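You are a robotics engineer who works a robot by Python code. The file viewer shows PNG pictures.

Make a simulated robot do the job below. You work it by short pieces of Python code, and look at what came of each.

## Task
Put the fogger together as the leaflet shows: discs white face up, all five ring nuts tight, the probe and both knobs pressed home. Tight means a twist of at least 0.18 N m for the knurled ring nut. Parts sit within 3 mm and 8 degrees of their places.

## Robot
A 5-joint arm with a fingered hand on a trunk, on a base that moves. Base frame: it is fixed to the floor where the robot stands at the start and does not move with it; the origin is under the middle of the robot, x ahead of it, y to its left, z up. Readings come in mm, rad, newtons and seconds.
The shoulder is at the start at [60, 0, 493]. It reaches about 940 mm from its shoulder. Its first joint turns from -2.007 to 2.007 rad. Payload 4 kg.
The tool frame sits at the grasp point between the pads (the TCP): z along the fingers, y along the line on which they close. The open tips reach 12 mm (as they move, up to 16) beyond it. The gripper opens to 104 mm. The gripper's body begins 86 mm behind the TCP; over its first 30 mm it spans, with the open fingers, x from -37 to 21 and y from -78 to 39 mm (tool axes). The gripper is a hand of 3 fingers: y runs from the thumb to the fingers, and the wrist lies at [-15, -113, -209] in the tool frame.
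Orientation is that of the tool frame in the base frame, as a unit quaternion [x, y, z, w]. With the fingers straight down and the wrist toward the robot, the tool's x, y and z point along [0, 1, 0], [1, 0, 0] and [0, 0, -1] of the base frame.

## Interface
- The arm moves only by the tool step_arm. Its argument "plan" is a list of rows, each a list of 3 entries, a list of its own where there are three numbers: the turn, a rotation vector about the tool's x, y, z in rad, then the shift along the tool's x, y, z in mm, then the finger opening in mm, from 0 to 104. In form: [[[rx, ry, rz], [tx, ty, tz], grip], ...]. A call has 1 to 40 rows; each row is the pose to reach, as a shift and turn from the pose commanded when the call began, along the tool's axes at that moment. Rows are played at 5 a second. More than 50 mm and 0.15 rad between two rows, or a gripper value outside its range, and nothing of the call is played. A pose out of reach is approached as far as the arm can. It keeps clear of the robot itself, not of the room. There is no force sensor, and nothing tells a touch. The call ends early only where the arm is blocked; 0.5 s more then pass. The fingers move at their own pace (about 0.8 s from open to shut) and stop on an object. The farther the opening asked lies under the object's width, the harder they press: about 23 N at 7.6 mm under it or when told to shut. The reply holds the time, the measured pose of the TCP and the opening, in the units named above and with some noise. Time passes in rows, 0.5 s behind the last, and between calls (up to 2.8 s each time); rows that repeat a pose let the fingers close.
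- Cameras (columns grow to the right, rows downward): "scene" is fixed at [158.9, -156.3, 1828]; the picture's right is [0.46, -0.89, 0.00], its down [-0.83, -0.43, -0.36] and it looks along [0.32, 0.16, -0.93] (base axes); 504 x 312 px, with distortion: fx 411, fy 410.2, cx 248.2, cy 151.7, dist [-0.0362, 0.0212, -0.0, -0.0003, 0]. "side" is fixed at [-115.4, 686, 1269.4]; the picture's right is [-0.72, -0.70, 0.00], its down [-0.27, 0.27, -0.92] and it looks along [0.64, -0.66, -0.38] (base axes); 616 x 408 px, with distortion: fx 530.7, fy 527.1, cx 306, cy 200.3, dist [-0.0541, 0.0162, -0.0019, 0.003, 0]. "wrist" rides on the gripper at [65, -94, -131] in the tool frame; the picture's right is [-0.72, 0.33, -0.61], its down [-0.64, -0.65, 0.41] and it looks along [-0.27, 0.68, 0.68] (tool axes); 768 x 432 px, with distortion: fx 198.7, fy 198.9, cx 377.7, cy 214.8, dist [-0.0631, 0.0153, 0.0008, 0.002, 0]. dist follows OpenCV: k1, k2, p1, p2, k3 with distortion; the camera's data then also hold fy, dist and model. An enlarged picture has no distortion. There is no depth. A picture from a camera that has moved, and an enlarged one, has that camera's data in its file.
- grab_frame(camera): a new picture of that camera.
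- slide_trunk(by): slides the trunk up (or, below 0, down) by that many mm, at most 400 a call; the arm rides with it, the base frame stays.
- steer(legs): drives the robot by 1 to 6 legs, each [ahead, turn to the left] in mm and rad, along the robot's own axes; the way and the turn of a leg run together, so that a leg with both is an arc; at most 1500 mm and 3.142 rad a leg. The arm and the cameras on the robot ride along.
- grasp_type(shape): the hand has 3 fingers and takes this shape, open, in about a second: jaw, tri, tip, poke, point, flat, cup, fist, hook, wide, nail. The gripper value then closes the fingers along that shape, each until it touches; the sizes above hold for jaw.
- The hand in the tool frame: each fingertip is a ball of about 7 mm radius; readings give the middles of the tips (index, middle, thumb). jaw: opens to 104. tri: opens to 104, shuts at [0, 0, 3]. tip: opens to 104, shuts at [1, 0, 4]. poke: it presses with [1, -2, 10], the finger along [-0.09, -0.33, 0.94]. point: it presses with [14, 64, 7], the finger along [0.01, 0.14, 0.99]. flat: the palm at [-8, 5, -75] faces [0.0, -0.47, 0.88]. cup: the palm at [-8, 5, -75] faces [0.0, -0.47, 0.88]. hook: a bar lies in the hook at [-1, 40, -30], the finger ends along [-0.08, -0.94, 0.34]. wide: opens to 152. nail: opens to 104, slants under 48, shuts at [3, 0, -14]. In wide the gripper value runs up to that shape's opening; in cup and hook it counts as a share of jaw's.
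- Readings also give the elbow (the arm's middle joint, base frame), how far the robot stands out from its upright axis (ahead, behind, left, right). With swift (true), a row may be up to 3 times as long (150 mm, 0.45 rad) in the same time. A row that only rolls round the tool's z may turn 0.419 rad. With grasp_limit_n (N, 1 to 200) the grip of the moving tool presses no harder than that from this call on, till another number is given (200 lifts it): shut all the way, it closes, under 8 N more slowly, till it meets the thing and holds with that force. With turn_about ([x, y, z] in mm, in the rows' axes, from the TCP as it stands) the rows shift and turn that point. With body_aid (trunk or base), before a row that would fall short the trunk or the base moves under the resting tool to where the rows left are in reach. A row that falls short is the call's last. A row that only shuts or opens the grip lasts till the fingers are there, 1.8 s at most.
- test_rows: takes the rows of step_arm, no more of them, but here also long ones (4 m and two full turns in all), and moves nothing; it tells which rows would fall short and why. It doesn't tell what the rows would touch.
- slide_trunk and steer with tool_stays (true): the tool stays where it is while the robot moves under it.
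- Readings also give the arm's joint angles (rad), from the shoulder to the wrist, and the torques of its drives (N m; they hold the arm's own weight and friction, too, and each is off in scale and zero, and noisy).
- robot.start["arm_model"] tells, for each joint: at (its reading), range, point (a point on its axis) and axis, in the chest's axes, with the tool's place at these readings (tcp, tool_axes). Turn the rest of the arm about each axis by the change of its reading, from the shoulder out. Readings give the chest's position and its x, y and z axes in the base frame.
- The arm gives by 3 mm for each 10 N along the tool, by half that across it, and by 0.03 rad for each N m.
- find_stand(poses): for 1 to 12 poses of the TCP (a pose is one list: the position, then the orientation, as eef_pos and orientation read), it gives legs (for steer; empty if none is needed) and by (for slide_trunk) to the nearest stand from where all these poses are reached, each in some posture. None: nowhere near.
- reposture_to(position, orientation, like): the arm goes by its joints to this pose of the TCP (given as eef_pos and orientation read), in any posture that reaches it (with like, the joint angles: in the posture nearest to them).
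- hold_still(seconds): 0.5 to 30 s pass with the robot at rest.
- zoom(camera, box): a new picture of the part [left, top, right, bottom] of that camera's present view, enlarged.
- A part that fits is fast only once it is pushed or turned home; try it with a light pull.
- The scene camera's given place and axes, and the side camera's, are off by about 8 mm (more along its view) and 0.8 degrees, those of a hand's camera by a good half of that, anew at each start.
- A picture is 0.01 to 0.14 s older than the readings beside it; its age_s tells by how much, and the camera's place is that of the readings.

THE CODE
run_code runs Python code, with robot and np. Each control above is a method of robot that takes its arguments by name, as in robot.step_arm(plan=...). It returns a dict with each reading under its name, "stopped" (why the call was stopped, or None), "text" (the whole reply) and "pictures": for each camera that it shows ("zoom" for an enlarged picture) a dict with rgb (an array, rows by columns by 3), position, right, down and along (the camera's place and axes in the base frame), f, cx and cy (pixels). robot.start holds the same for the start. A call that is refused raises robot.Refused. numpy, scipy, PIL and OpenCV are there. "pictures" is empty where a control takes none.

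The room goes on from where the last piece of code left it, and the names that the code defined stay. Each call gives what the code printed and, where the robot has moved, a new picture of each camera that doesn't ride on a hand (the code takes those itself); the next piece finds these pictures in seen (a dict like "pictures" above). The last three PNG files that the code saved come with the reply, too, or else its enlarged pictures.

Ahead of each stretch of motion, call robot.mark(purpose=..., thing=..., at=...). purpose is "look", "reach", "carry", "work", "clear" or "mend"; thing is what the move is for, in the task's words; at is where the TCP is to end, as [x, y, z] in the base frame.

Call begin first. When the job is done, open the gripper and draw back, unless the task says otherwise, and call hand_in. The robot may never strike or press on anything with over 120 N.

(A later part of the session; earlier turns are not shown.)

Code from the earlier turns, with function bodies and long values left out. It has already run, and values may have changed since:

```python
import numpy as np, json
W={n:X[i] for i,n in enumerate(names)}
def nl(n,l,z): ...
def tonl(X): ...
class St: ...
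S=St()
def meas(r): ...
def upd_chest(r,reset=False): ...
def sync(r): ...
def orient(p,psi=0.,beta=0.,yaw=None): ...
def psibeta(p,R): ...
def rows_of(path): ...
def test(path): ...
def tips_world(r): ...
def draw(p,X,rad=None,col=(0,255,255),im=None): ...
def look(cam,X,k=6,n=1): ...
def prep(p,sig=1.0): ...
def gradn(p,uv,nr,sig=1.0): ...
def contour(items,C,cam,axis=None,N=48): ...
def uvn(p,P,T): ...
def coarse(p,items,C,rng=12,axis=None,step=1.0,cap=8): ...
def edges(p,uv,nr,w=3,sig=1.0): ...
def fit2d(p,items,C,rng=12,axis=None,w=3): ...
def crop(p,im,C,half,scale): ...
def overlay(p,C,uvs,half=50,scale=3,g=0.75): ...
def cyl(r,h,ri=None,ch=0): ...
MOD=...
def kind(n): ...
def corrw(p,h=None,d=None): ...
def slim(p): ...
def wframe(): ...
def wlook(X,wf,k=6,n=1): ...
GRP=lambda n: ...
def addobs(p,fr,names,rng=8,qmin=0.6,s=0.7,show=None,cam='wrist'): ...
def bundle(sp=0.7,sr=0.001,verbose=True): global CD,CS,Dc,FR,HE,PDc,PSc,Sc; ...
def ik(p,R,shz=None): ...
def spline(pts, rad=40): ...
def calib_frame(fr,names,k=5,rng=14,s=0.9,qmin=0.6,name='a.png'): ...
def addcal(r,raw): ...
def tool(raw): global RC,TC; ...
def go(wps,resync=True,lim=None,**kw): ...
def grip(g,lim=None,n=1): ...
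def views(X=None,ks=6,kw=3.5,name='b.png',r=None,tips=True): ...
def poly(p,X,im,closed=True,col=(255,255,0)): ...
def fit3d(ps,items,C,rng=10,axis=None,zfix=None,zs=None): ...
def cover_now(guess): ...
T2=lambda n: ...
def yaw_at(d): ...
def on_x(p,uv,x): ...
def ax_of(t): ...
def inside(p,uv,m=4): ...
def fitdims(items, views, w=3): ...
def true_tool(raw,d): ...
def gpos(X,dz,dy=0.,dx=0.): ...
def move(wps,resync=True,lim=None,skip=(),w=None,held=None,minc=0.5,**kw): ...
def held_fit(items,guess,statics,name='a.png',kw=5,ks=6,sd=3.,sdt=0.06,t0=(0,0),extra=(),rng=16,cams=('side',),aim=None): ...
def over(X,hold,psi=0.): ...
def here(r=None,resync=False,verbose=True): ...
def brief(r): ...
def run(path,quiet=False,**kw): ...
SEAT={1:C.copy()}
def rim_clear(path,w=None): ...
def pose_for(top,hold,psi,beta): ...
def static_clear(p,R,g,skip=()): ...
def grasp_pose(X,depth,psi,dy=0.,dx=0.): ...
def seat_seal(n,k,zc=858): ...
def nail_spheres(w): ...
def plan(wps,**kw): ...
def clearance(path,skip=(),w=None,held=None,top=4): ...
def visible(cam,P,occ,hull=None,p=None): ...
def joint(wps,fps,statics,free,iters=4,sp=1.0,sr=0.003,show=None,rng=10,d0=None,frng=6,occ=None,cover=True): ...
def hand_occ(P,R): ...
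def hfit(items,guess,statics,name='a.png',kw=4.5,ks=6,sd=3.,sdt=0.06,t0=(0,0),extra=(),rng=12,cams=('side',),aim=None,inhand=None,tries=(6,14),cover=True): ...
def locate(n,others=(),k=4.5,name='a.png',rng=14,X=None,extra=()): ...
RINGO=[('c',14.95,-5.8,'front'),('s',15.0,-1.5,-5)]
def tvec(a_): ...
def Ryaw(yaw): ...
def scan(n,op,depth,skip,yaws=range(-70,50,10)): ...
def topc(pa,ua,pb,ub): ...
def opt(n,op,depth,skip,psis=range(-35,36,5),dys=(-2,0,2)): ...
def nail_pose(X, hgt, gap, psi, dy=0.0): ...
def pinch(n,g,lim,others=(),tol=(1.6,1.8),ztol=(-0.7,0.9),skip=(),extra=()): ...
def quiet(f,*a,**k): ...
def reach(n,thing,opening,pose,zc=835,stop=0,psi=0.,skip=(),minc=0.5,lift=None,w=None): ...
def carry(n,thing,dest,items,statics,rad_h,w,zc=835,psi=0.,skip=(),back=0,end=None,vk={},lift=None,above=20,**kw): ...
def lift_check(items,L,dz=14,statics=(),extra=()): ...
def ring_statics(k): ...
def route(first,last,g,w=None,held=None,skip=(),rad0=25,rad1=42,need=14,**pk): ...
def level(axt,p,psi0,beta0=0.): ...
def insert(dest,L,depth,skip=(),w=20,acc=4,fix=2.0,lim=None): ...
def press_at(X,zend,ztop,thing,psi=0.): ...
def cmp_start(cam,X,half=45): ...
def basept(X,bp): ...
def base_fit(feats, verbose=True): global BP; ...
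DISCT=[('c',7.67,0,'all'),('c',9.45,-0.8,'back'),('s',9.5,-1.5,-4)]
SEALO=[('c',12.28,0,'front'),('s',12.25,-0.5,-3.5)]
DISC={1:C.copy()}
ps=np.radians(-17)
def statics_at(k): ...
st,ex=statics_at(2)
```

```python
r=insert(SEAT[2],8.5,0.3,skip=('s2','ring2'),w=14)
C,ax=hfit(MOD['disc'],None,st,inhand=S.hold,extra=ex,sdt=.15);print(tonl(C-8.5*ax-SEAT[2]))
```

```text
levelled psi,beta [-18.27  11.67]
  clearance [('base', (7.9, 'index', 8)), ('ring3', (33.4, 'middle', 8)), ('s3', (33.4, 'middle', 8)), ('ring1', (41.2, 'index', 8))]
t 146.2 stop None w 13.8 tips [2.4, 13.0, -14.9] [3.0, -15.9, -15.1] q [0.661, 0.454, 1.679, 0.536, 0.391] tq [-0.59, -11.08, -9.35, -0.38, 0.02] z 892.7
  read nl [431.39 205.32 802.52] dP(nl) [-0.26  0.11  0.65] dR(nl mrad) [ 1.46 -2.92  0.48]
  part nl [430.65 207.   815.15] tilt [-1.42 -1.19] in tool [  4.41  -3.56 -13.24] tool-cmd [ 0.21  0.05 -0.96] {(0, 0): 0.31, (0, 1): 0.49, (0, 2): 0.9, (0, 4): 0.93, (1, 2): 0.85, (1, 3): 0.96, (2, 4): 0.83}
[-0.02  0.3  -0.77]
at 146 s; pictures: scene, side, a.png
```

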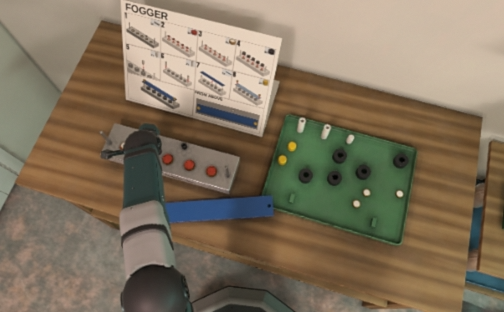

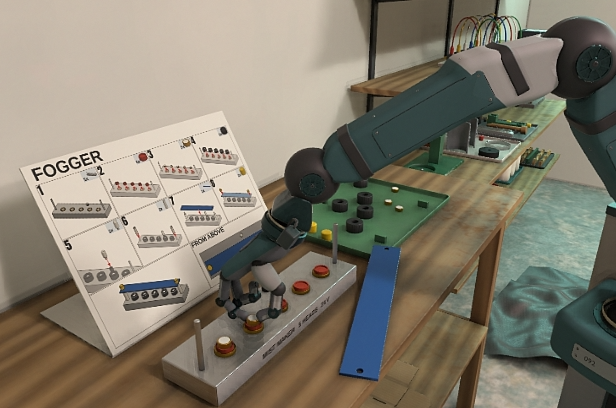

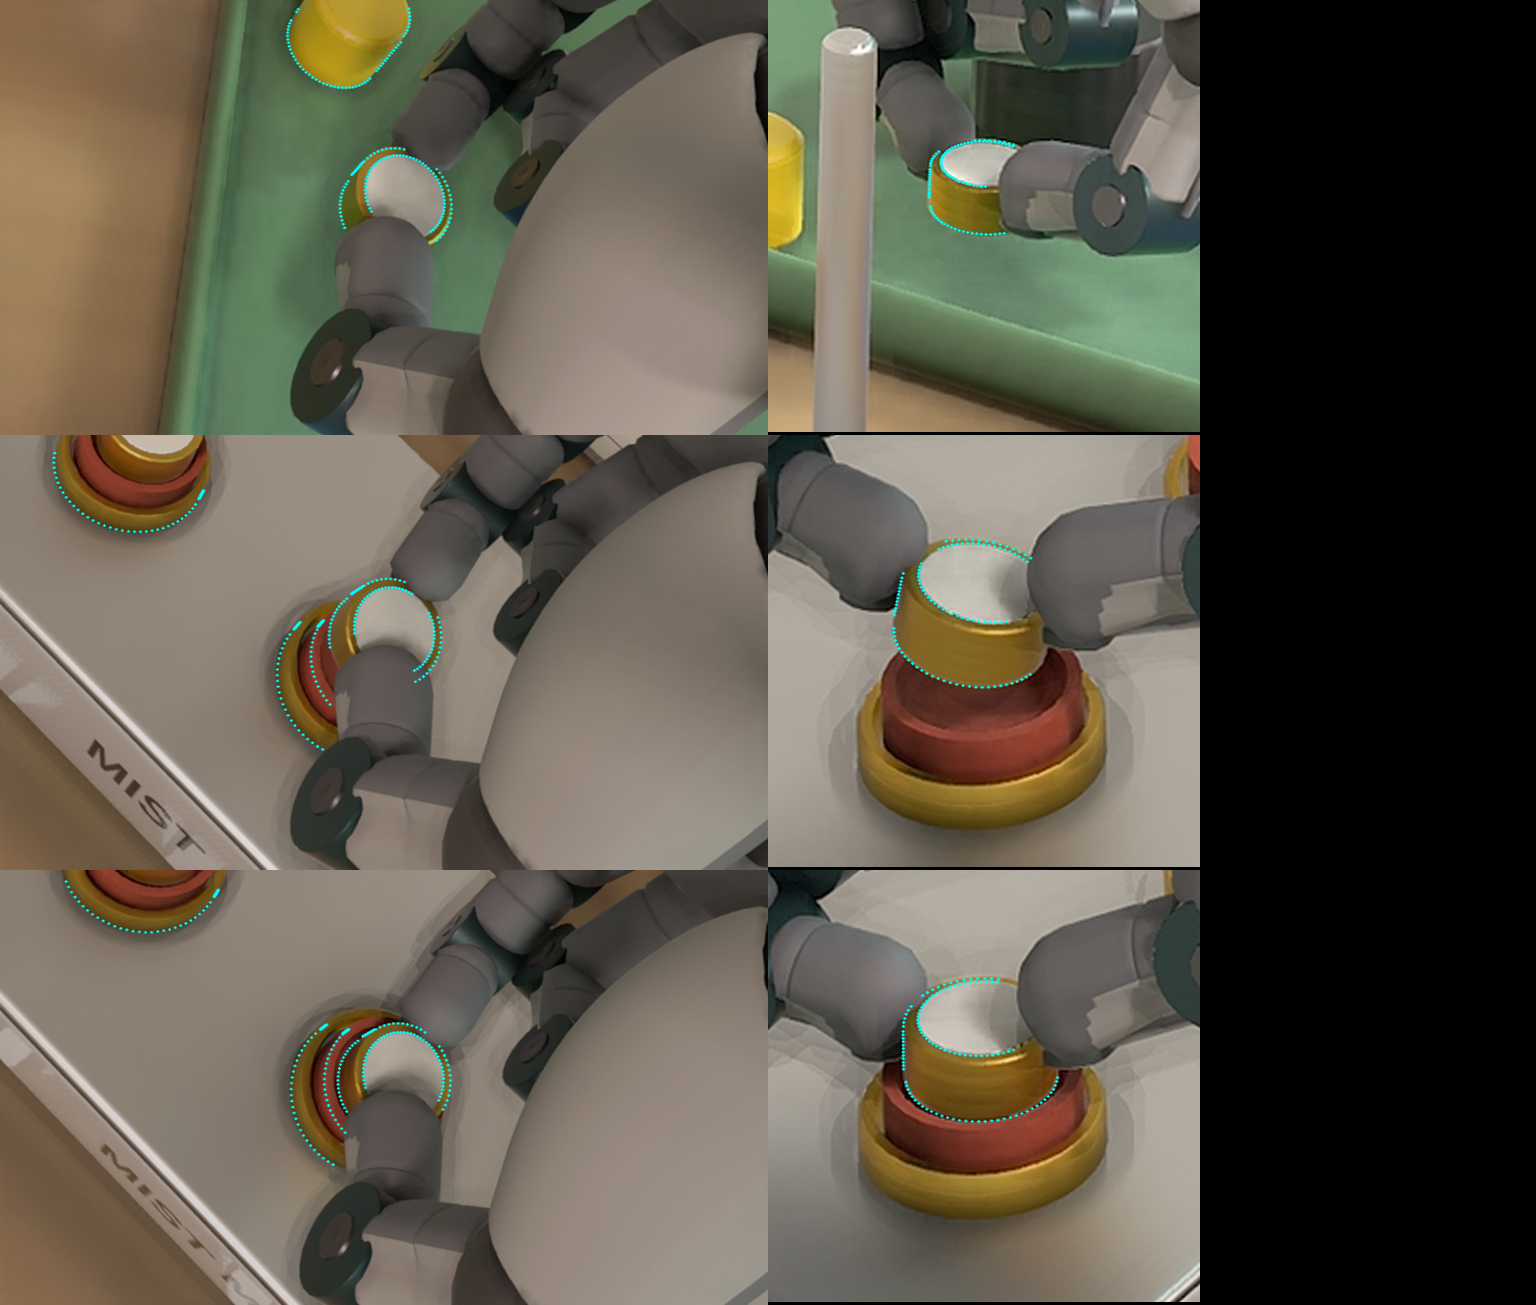

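```python
robot.mark(purpose='clear',thing='disc',at=S.P.tolist())
r=grip(26)
C,ax=hfit(DISCT,SEAT[2]+[0,0,6.5],st,sd=2,sdt=.15,extra=ex);print(tonl(C-SEAT[2]))
W['d2']=C.copy();DISC[2]=C.copy()
for ps in (10,15,20,25,30):
  print(ps,[static_clear(*nail_pose(W['disc4'],8.5,0.6,np.radians(ps),dy),25,('disc4',)) for dy in(0,-1,-2)])
for ps in (-20,-10,-5,0,5,10,20):
  print('disc2',ps,[static_clear(*nail_pose(W['disc2'],8.5,0.6,np.radians(ps),dy),25,('disc2',)) for dy in(0,-1,1)])
```

```text
t 147.4 stop None w 26.7 tips [1.7, 20.3, -13.8] [2.8, -20.8, -15.1] q [0.661, 0.454, 1.679, 0.536, 0.391] tq [-0.22, -10.89, -10.11, -0.37, 0.01] z 892.7
  read nl [431.23 205.25 802.37] dP(nl) [-0.42  0.03  0.5 ] dR(nl mrad) [ 1.42 -2.93  0.5 ]
  part nl [430.37 206.8  814.52] tilt [-1.23  0.52] in tool [  4.18  -3.37 -12.75] tool-cmd [-0.18 -0.02 -1.06] {(0, 0): 0.24, (0, 1): 0.71, (0, 2): 0.86, (0, 4): 0.99, (1, 2): 0.92, (1, 3): 0.95, (2, 4): 0.9}
[-0.51 -0.08  7.1 ]
10 [('disc2', -3.0, 'index', np.float64(24.8)), ('disc2', -2.8, 'index', np.float64(23.8)), ('disc2', -2.6, 'index', np.float64(22.9))]
15 [('disc2', -1.8, 'index', np.float64(24.4)), ('disc2', -1.7, 'index', np.float64(23.4)), ('disc2', -1.5, 'index', np.float64(22.4))]
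20 [('disc2', 0.4, 'index', np.float64(23.8)), ('disc2', 0.6, 'index', np.float64(22.8)), ('disc2', 0.8, 'index', np.float64(21.8))]
25 [('disc2', 3.8, 'index', np.float64(23.4)), ('disc2', 3.9, 'index', np.float64(22.4)), ('disc2', 4.0, 'index', np.float64(21.5))]
30 [('disc2', 7.6, 'index', np.float64(23.2)), ('disc2', 7.6, 'index', np.float64(22.2)), ('disc2', 7.6, 'index', np.float64(21.2))]
disc2 -20 [('disc4', -2.6, 'thumb', np.float64(63.5)), ('disc4', -2.9, 'thumb', np.float64(64.2)), ('disc4', -2.5, 'thumb', np.float64(62.8))]
disc2 -10 [('disc4', -4.2, 'thumb', np.float64(66.1)), ('disc4', -4.3, 'thumb', np.float64(65.3)), ('disc4', -4.0, 'thumb', np.float64(66.9))]
disc2 -5 [('disc4', -4.4, 'thumb', np.float64(64.6)), ('disc4', -4.4, 'thumb', np.float64(63.8)), ('disc4', -4.3, 'thumb', np.float64(65.5))]
disc2 0 [('disc4', -4.6, 'thumb', np.float64(63.4)), ('disc4', -4.6, 'thumb', np.float64(62.5)), ('disc4', -4.5, 'thumb', np.float64(64.3))]
disc2 5 [('disc4', -4.3, 'thumb', np.float64(62.5)), ('disc4', -4.4, 'thumb', np.float64(61.5)), ('disc4', -4.0, 'thumb', np.float64(63.4))]
disc2 10 [('disc4', -3.5, 'thumb', np.float64(61.8)), ('disc4', -3.8, 'thumb', np.float64(60.8)), ('disc4', -3.1, 'thumb', np.float64(62.7))]
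disc2 20 [('nut4', -2.8, 'index', np.float64(60.8)), ('nut4', -2.6, 'index', np.float64(59.8)), ('nut4', -3.0, 'index', np.float64(61.8))]
at 147 s; pictures: scene, side, a.png
```

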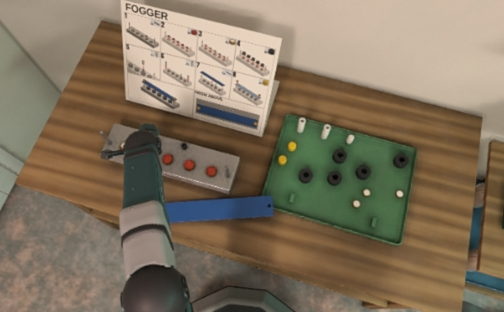

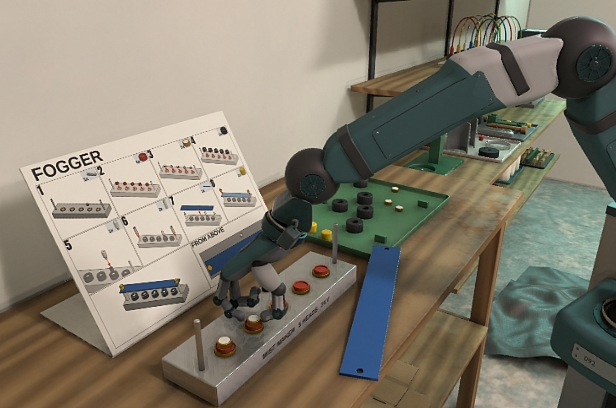

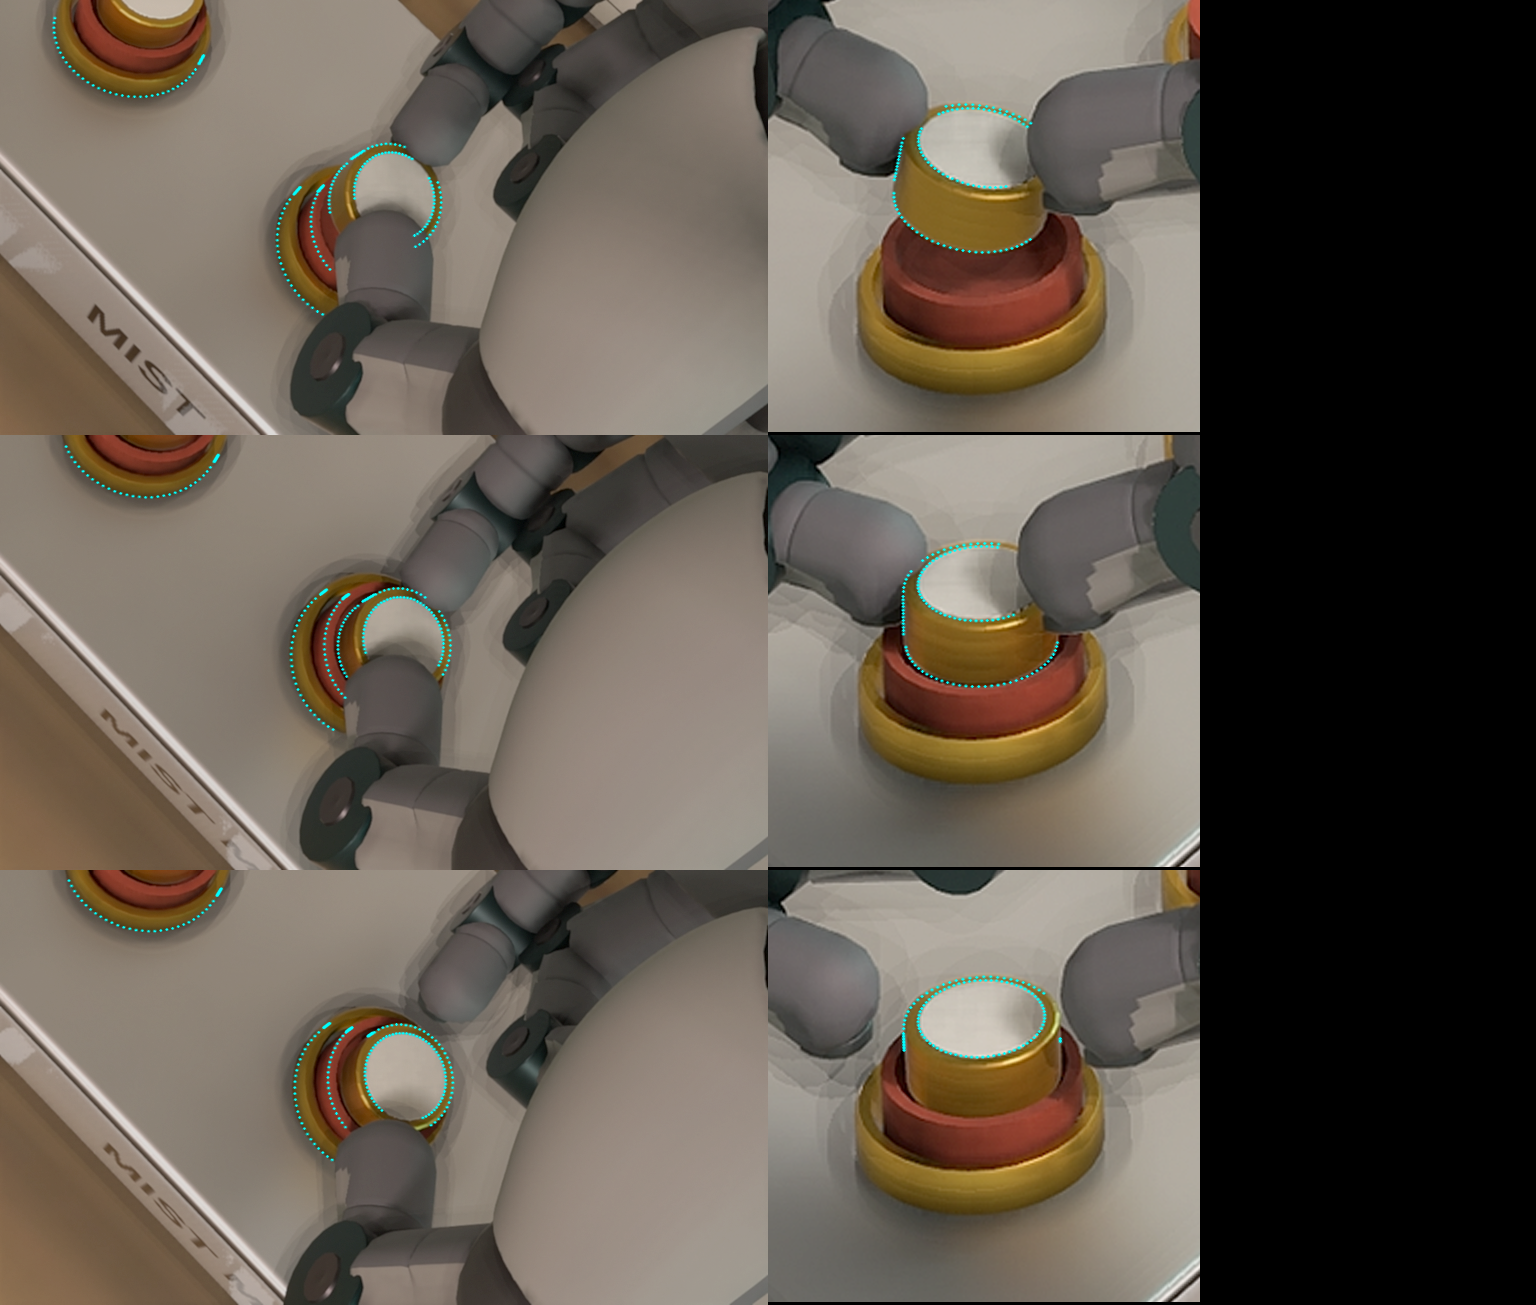

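```python
ps=np.radians(25)
r=reach('disc4','disc',26,nail_pose(W['disc4'],8.5,0.6,ps,0.3),zc=835,stop=16,psi=ps,skip=('s2','d2','ring2'))
P,R=locate('disc4',['disc2','nut2','nut4'],extra=[W['nut2']])
```

```text
at grasp ('disc2', 3.8, 'index', np.float64(23.3)) via [array([444.35, -25.  , 890.  ])]
  clearance [('base', (8.2, 'index', 0)), ('postR', (15.1, 'thumb', 7)), ('disc2', (15.5, 'index', 18)), ('nut4', (25.7, 'index', 18))]
t 151.6 stop None w 26.7 tips [1.7, 20.3, -13.8] [2.8, -20.8, -15.1] q [1.663, 0.368, 1.967, 0.08, -0.56] tq [-0.54, -9.67, -8.98, -0.52, 0.04] z 892.7
  read nl [ 463.39 -377.48  776.84] dP(nl) [-0.37 -0.66  0.21] dR(nl mrad) [-0.53  0.89 -1.65]
  seen: tool-cmd [-0.28 -0.5  -0.86] disc4 in tool [ 6.79 -0.32  0.31] [0.61, 0.64, 0.69, 0.69]
at 152 s; pictures: scene, side, a.png
```

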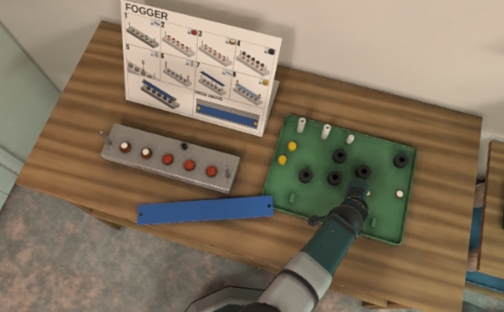

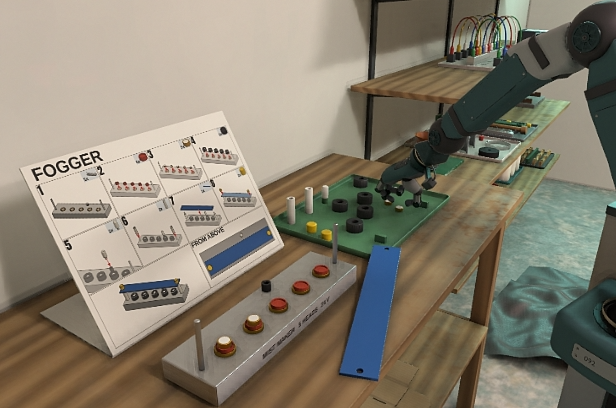

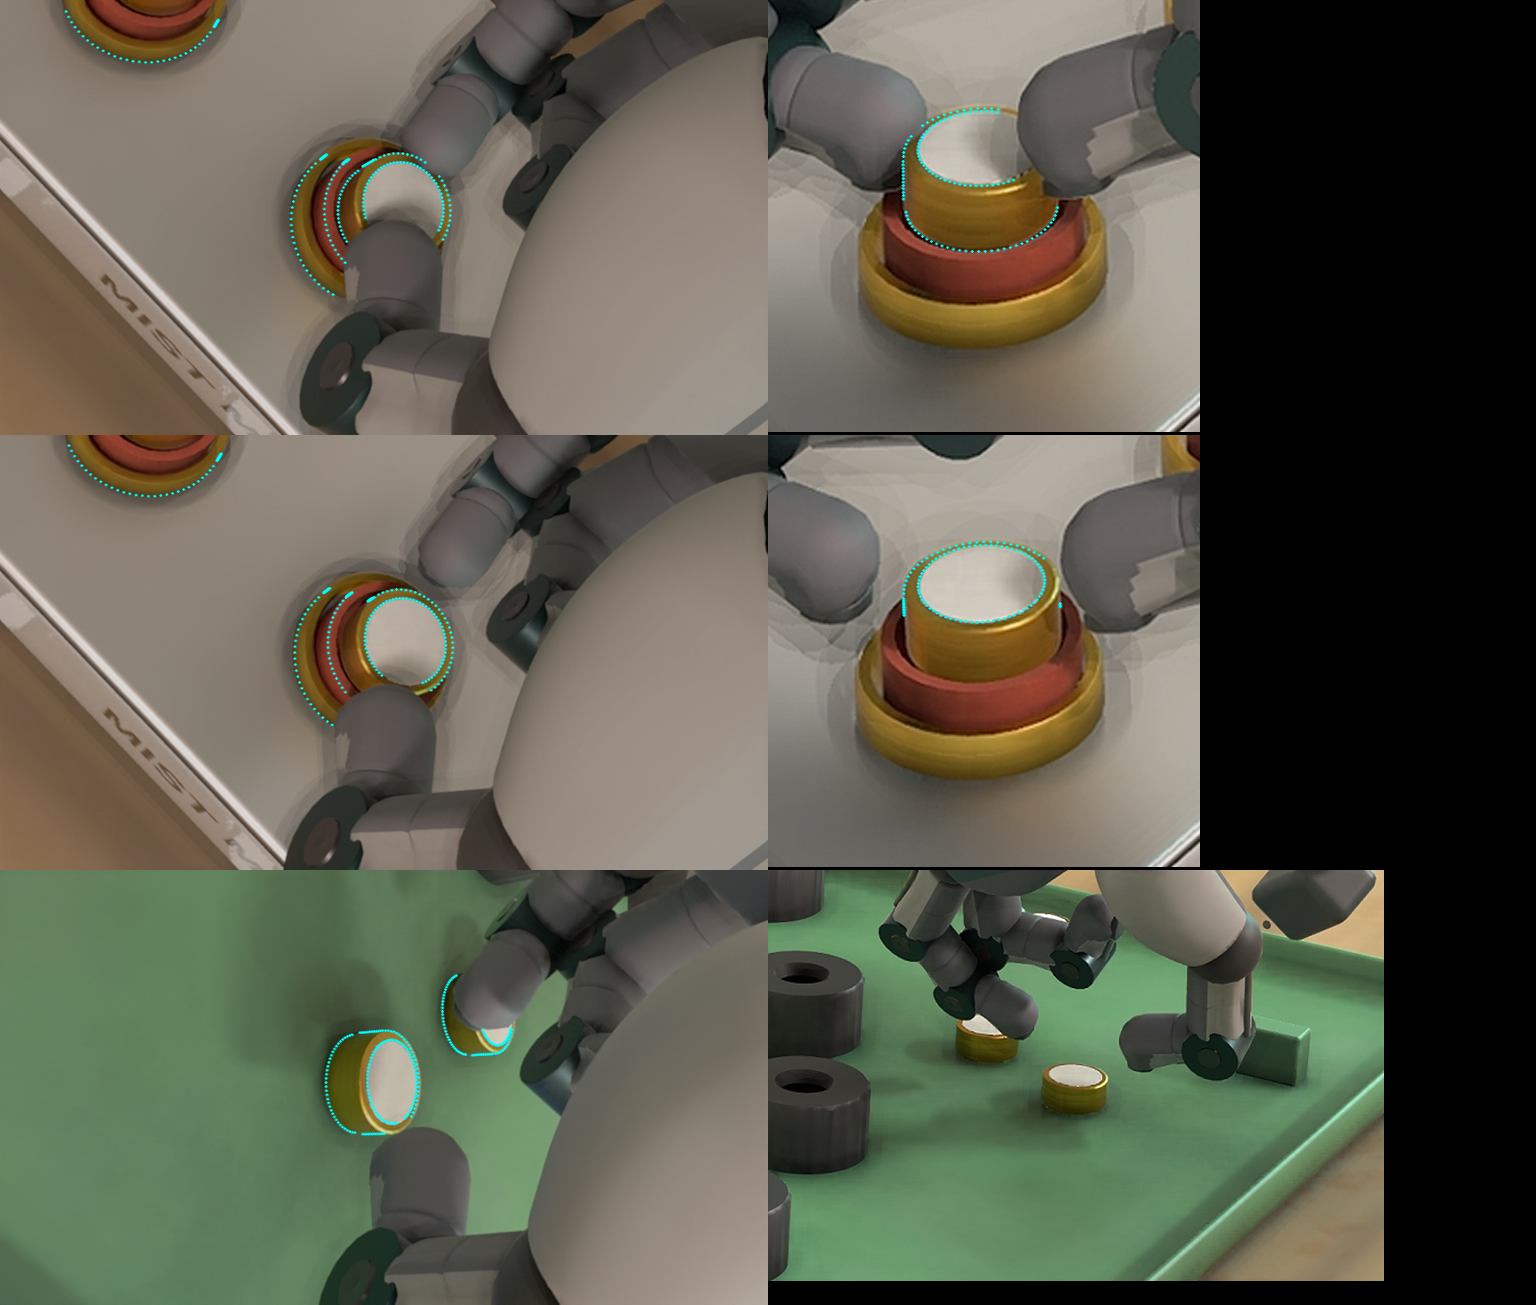

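```python
st=[(MOD[kind(m)],W[m]) for m in ['disc2','nut2','nut4','nut1']]
print(tonl(W['disc4']))
for i in range(2):
    C,ax=hfit(MOD['disc'],W['disc4'],st,sd=2,sdt=0.01,extra=[W['nut2'],W['nut4']],cams=('side','scene'))
```

```text
[ 463.13 -371.08  773.05]
  part nl [ 462.76 -370.86  773.15] tilt [-0.15  0.29] in tool [ 6.86 -0.53  0.18] tool-cmd [-0.46 -0.4  -0.87] {(0, 0): 0.73, (0, 4): 0.69, (1, 1): 0.69, (1, 2): 0.78, (2, 1): 0.75, (2, 2): 0.86, (3, 4): 0.87}
  part nl [ 462.75 -370.85  773.15] tilt [-0.17  0.29] in tool [ 6.88 -0.55  0.16] tool-cmd [-0.45 -0.4  -0.88] {(0, 0): 0.71, (0, 4): 0.68, (1, 1): 0.68, (1, 2): 0.78, (2, 1): 0.75, (2, 2): 0.86, (3, 4): 0.88}
at 152 s; pictures: a.png
```

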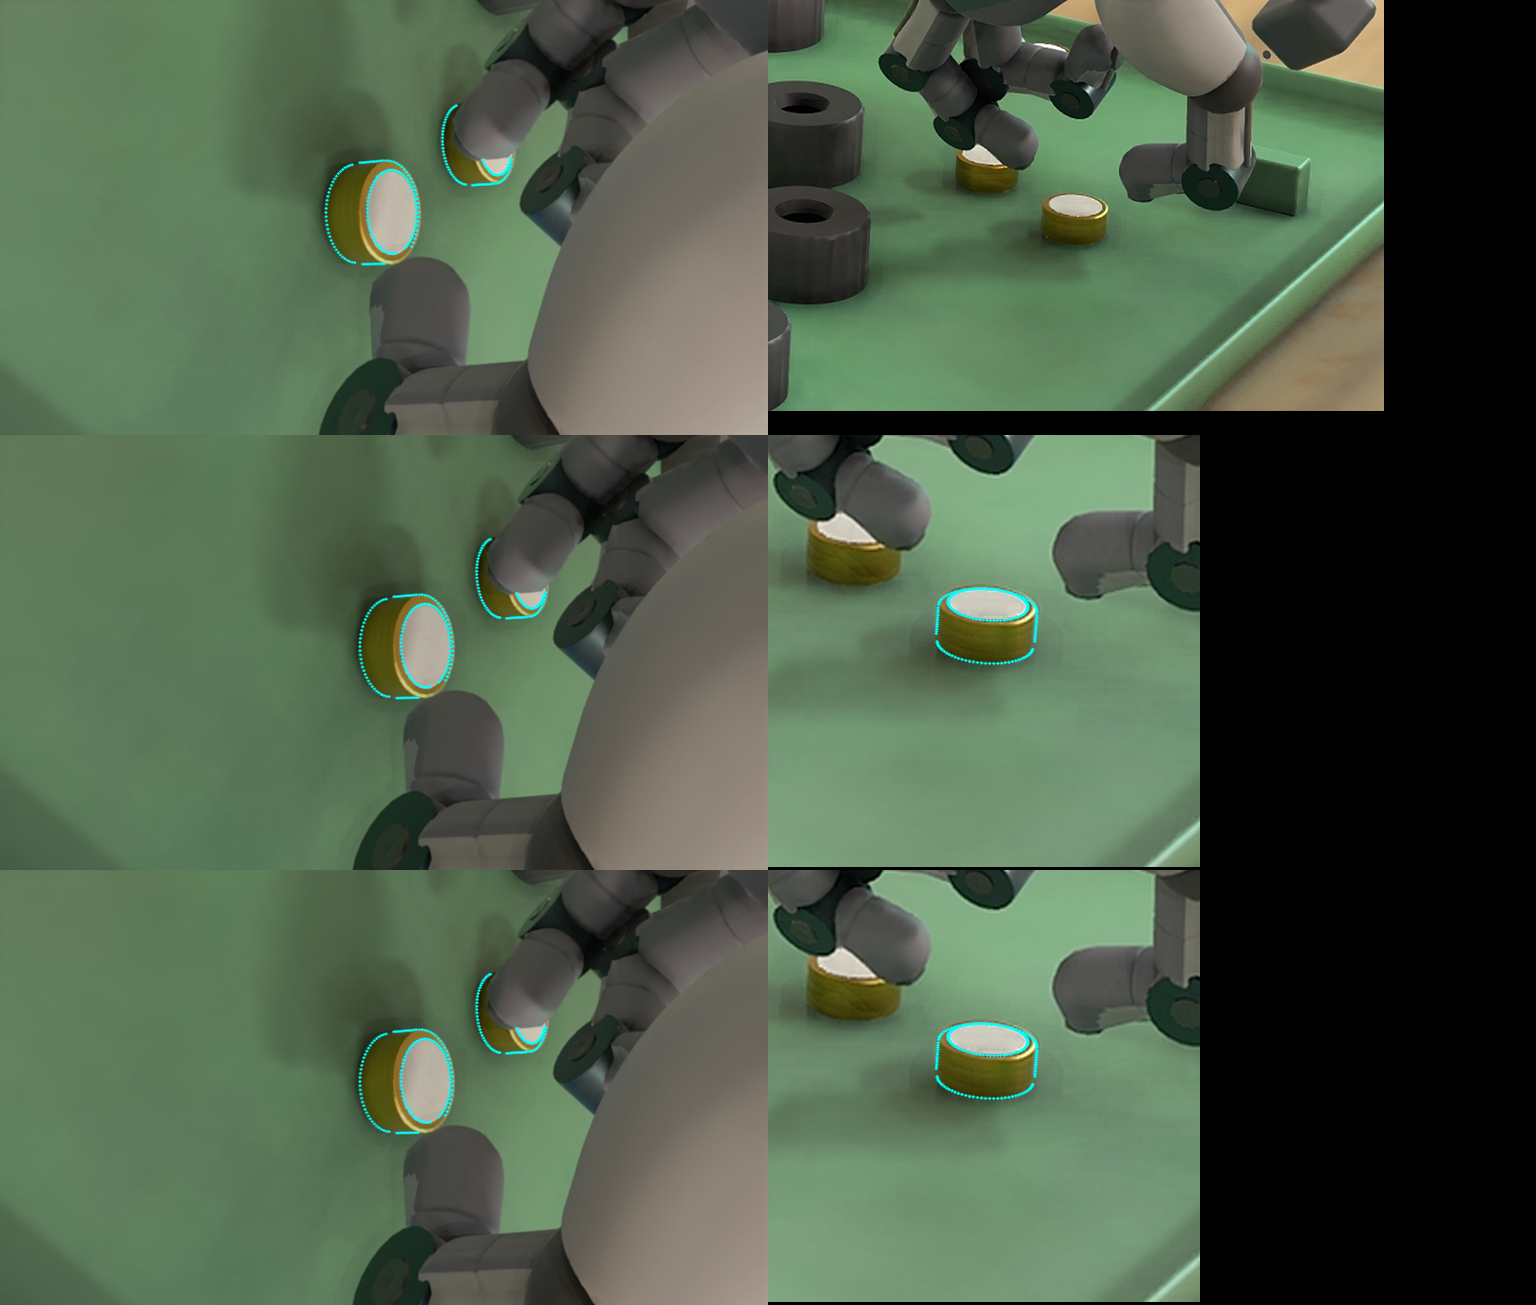

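```python
W['disc4']=C.copy();S.tgt=nail_pose(W['disc4'],8.5,0.6,ps,0.3)[0]
r=pinch('disc4',0,5,['disc2','nut2','nut4'],extra=[W['nut2']])
st=[(MOD[kind(m)],W[m]) for m in ['disc2','nut2','nut4']]
hfit(MOD['disc'],W['disc4'],st,sd=2,extra=[W['nut2']])
```

```text
seen: tool-cmd [-0.48 -0.4  -0.88] disc4 in tool [ 6.88 -0.51  0.16] [0.6, 0.7, 0.7, 0.75]
  clearance [('disc2', (4.0, 'index', 2)), ('nut4', (16.8, 'index', 2)), ('nut2', (33.6, 'index', 2)), ('supR0', (38.6, 'thumb', 2))]
t 152.5 stop None w 26.7 tips [1.7, 20.3, -13.8] [2.8, -20.8, -15.1] q [1.663, 0.396, 1.979, 0.042, -0.56] tq [-0.38, -9.85, -8.71, -0.54, 0.05] z 892.7
  read nl [ 464.09 -377.18  761.32] dP(nl) [ 0.71 -0.6   0.59] dR(nl mrad) [-0.23 -0.15 -2.  ]
  seen: tool-cmd [ 0.14 -0.12  0.  ] disc4 in tool [  1.07  -0.77 -13.69] [0.85, 0.58, 0.71]
t 153.8 stop None w 13.3 tips [3.0, 13.1, -13.1] [3.1, -16.1, -15.4] q [1.663, 0.394, 1.979, 0.042, -0.56] tq [-0.31, -9.71, -8.63, -0.39, 0.05] z 892.7
  read nl [ 464.03 -377.06  761.62] dP(nl) [ 0.51 -0.35  0.9 ] dR(nl mrad) [-0.22 -0.42 -1.95]
  part nl [ 461.36 -370.52  773.28] tilt [0.6  0.08] in tool [  1.34  -2.02 -13.59] tool-cmd [-0.13  0.11  0.33] {(0, 0): 0.56, (0, 3): 0.87, (1, 1): 0.71, (2, 3): 0.97}
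at 154 s; pictures: scene, side, a.png
```

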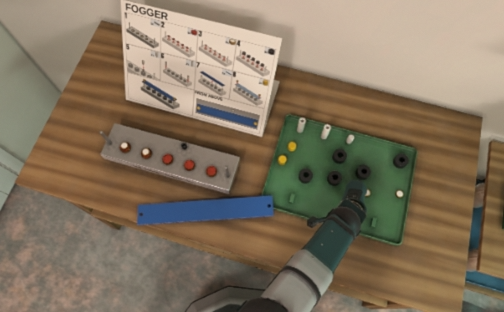

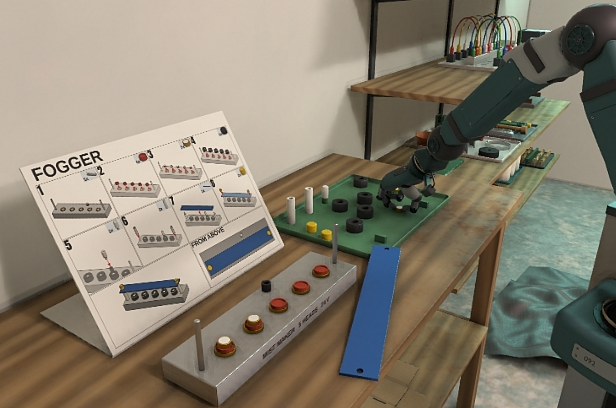

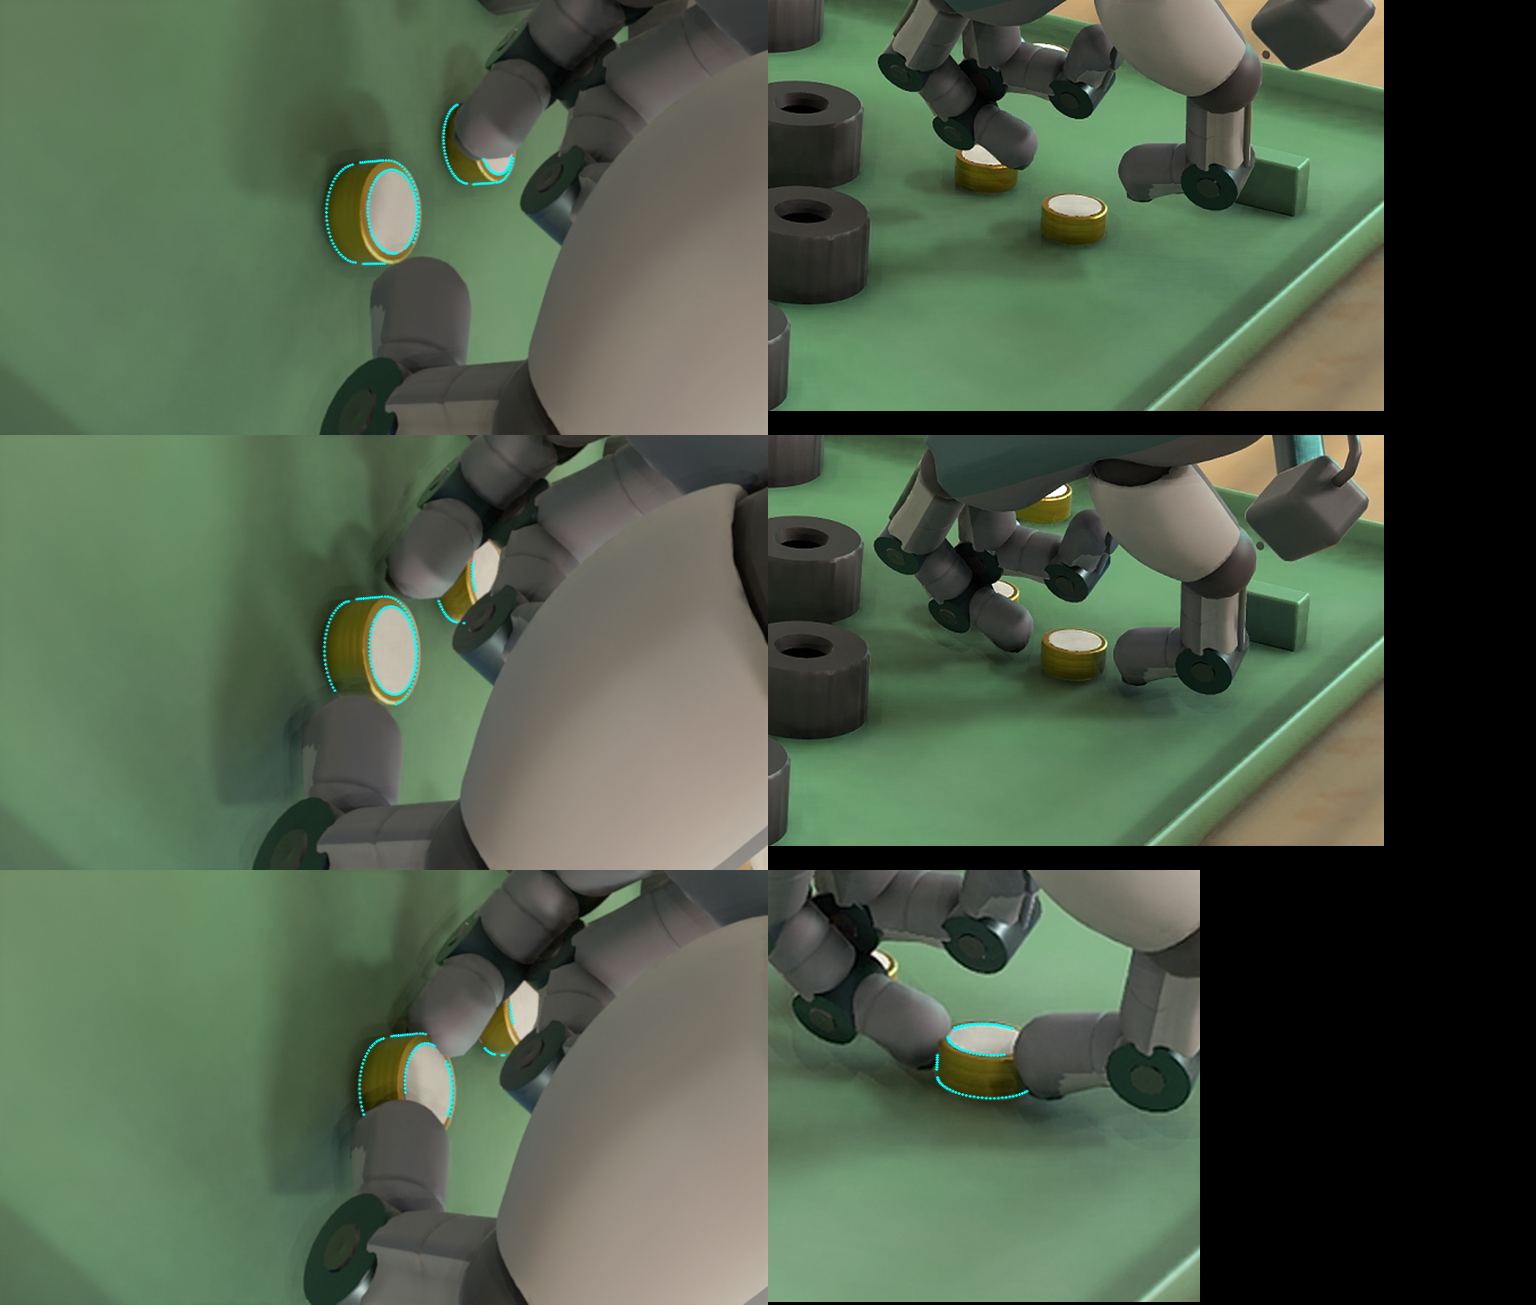

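```python
robot.mark(purpose='carry',thing='disc',at=(SEAT[3]+[0,0,-6]).tolist())
st=[(MOD[kind(m)],W[m]) for m in ['disc2','nut2','nut4']]
lift_check(MOD['disc'],8.5,statics=st,extra=[W['nut2']])
st,ex=statics_at(3)
C,ax=carry('disc4','disc',SEAT[3]+[0,0,8.5+7],MOD['disc'],st,(9.5,8.5),15,zc=835,psi=ps,skip=('s3','ring3'),extra=ex,end=8)
print(tonl(SEAT[3]))
```

```text
t 154.8 stop None w 13.7 tips [3.0, 14.9, -13.6] [3.1, -16.1, -15.4] q [1.662, 0.368, 1.969, 0.077, -0.559] tq [-0.33, -9.66, -9.52, -0.46, 0.05] z 892.7
  part nl [ 462.23 -371.1   785.93] tilt [-1.63 -0.09] in tool [  0.63  -1.05 -12.42] tool-cmd [-0.13  0.58 -0.36] {(0, 0): 0.65, (0, 3): 0.88, (1, 1): 0.7, (1, 2): 0.86, (2, 3): 0.96}
  clearance [('disc2', (16.4, 'index', 0)), ('base', (16.7, 'held', 18)), ('postR', (17.3, 'thumb', 12)), ('d2', (22.2, 'index', 18))]
t 158.9 stop None w 12.5 tips [3.8, 13.1, -13.5] [1.9, -16.1, -14.7] q [0.698, 0.281, 1.972, 0.162, -0.56] tq [-0.56, -9.29, -9.45, -0.55, 0.06] z 892.7
  read nl [435.75 142.5  811.62] dP(nl) [ 0.11 -0.74  0.08] dR(nl mrad) [-2.57  0.01 -1.08]
  part nl [429.88 144.96 823.74] tilt [-1.05 -2.71] in tool [  0.25  -1.13 -11.76] tool-cmd [-1.52  0.16  1.28] {(0, 0): 0.68, (0, 1): 0.4, (0, 4): 1.0, (1, 2): 0.65, (1, 3): 0.68, (2, 4): 0.95}
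[430.96 145.19 807.45]
at 159 s; pictures: scene, side, a.png
```

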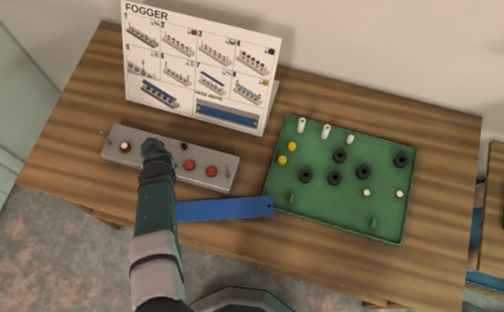

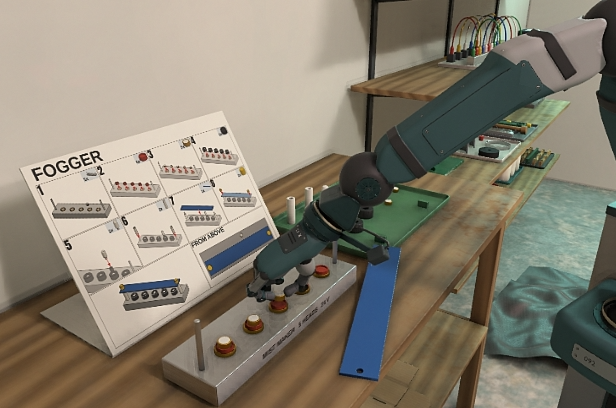

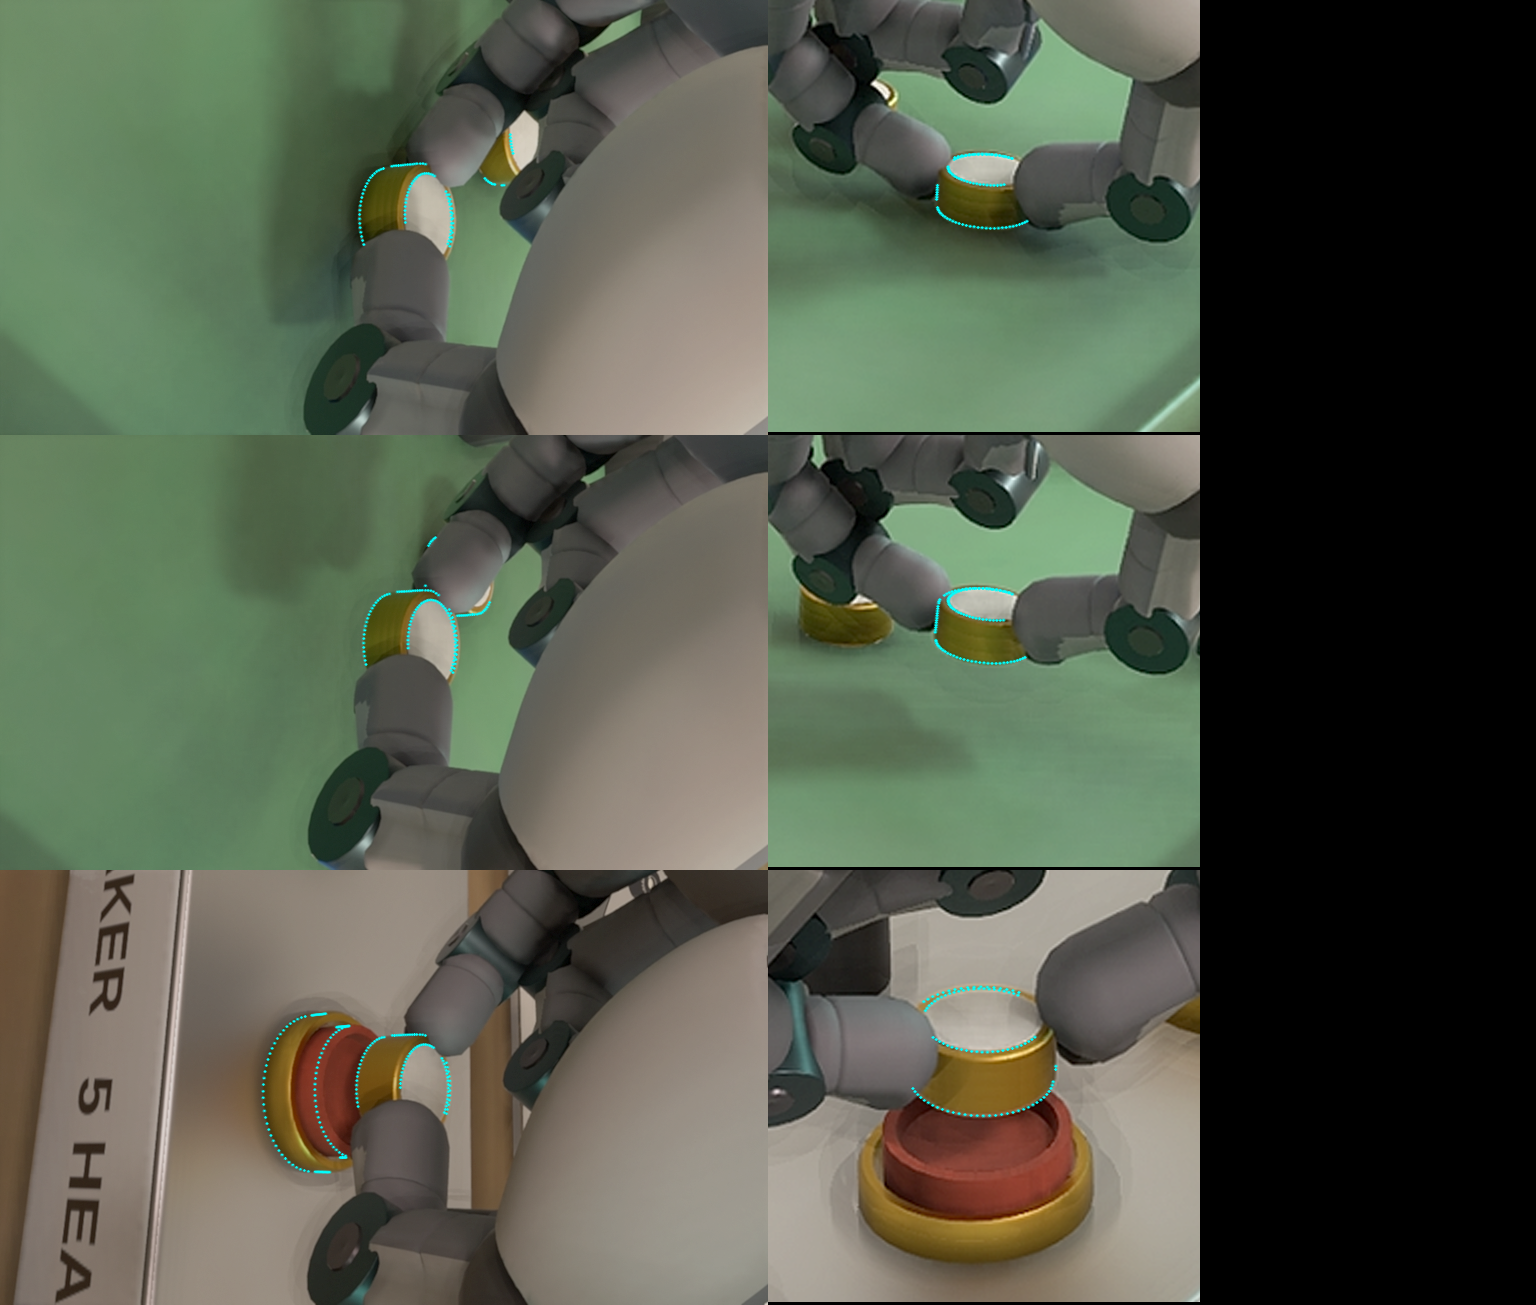

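```python
r=insert(SEAT[3],8.5,0.5,skip=('s3','ring3'),w=14)
C,ax=hfit(MOD['disc'],None,st,inhand=S.hold,extra=ex,sdt=.15);print(tonl(C-8.5*ax-SEAT[3]))
```

```text
levelled psi,beta [27.15  2.83]
  clearance [('base', (11.2, 'index', 4)), ('d2', (15.5, 'index', 4)), ('s2', (17.7, 'index', 4)), ('ring2', (18.0, 'index', 4))]
t 160.4 stop None w 12.6 tips [3.8, 13.1, -13.5] [1.9, -16.1, -14.7] q [0.696, 0.309, 1.946, 0.201, -0.607] tq [-0.37, -8.79, -8.87, -0.38, 0.06] z 892.7
  read nl [436.44 142.96 804.51] dP(nl) [ 1.36 -0.31 -0.03] dR(nl mrad) [ 0.29  0.16 -2.72]
  part nl [431.15 145.41 815.86] tilt [ 1.16 -1.02] in tool [  0.33  -1.21 -11.68] tool-cmd [0.28 0.29 0.51] {(0, 0): 0.53, (0, 1): 0.41, (0, 4): 0.95, (1, 2): 0.65, (1, 3): 0.71, (2, 4): 0.95}
[ 0.02  0.37 -0.09]
at 160 s; pictures: scene, side, a.png
```

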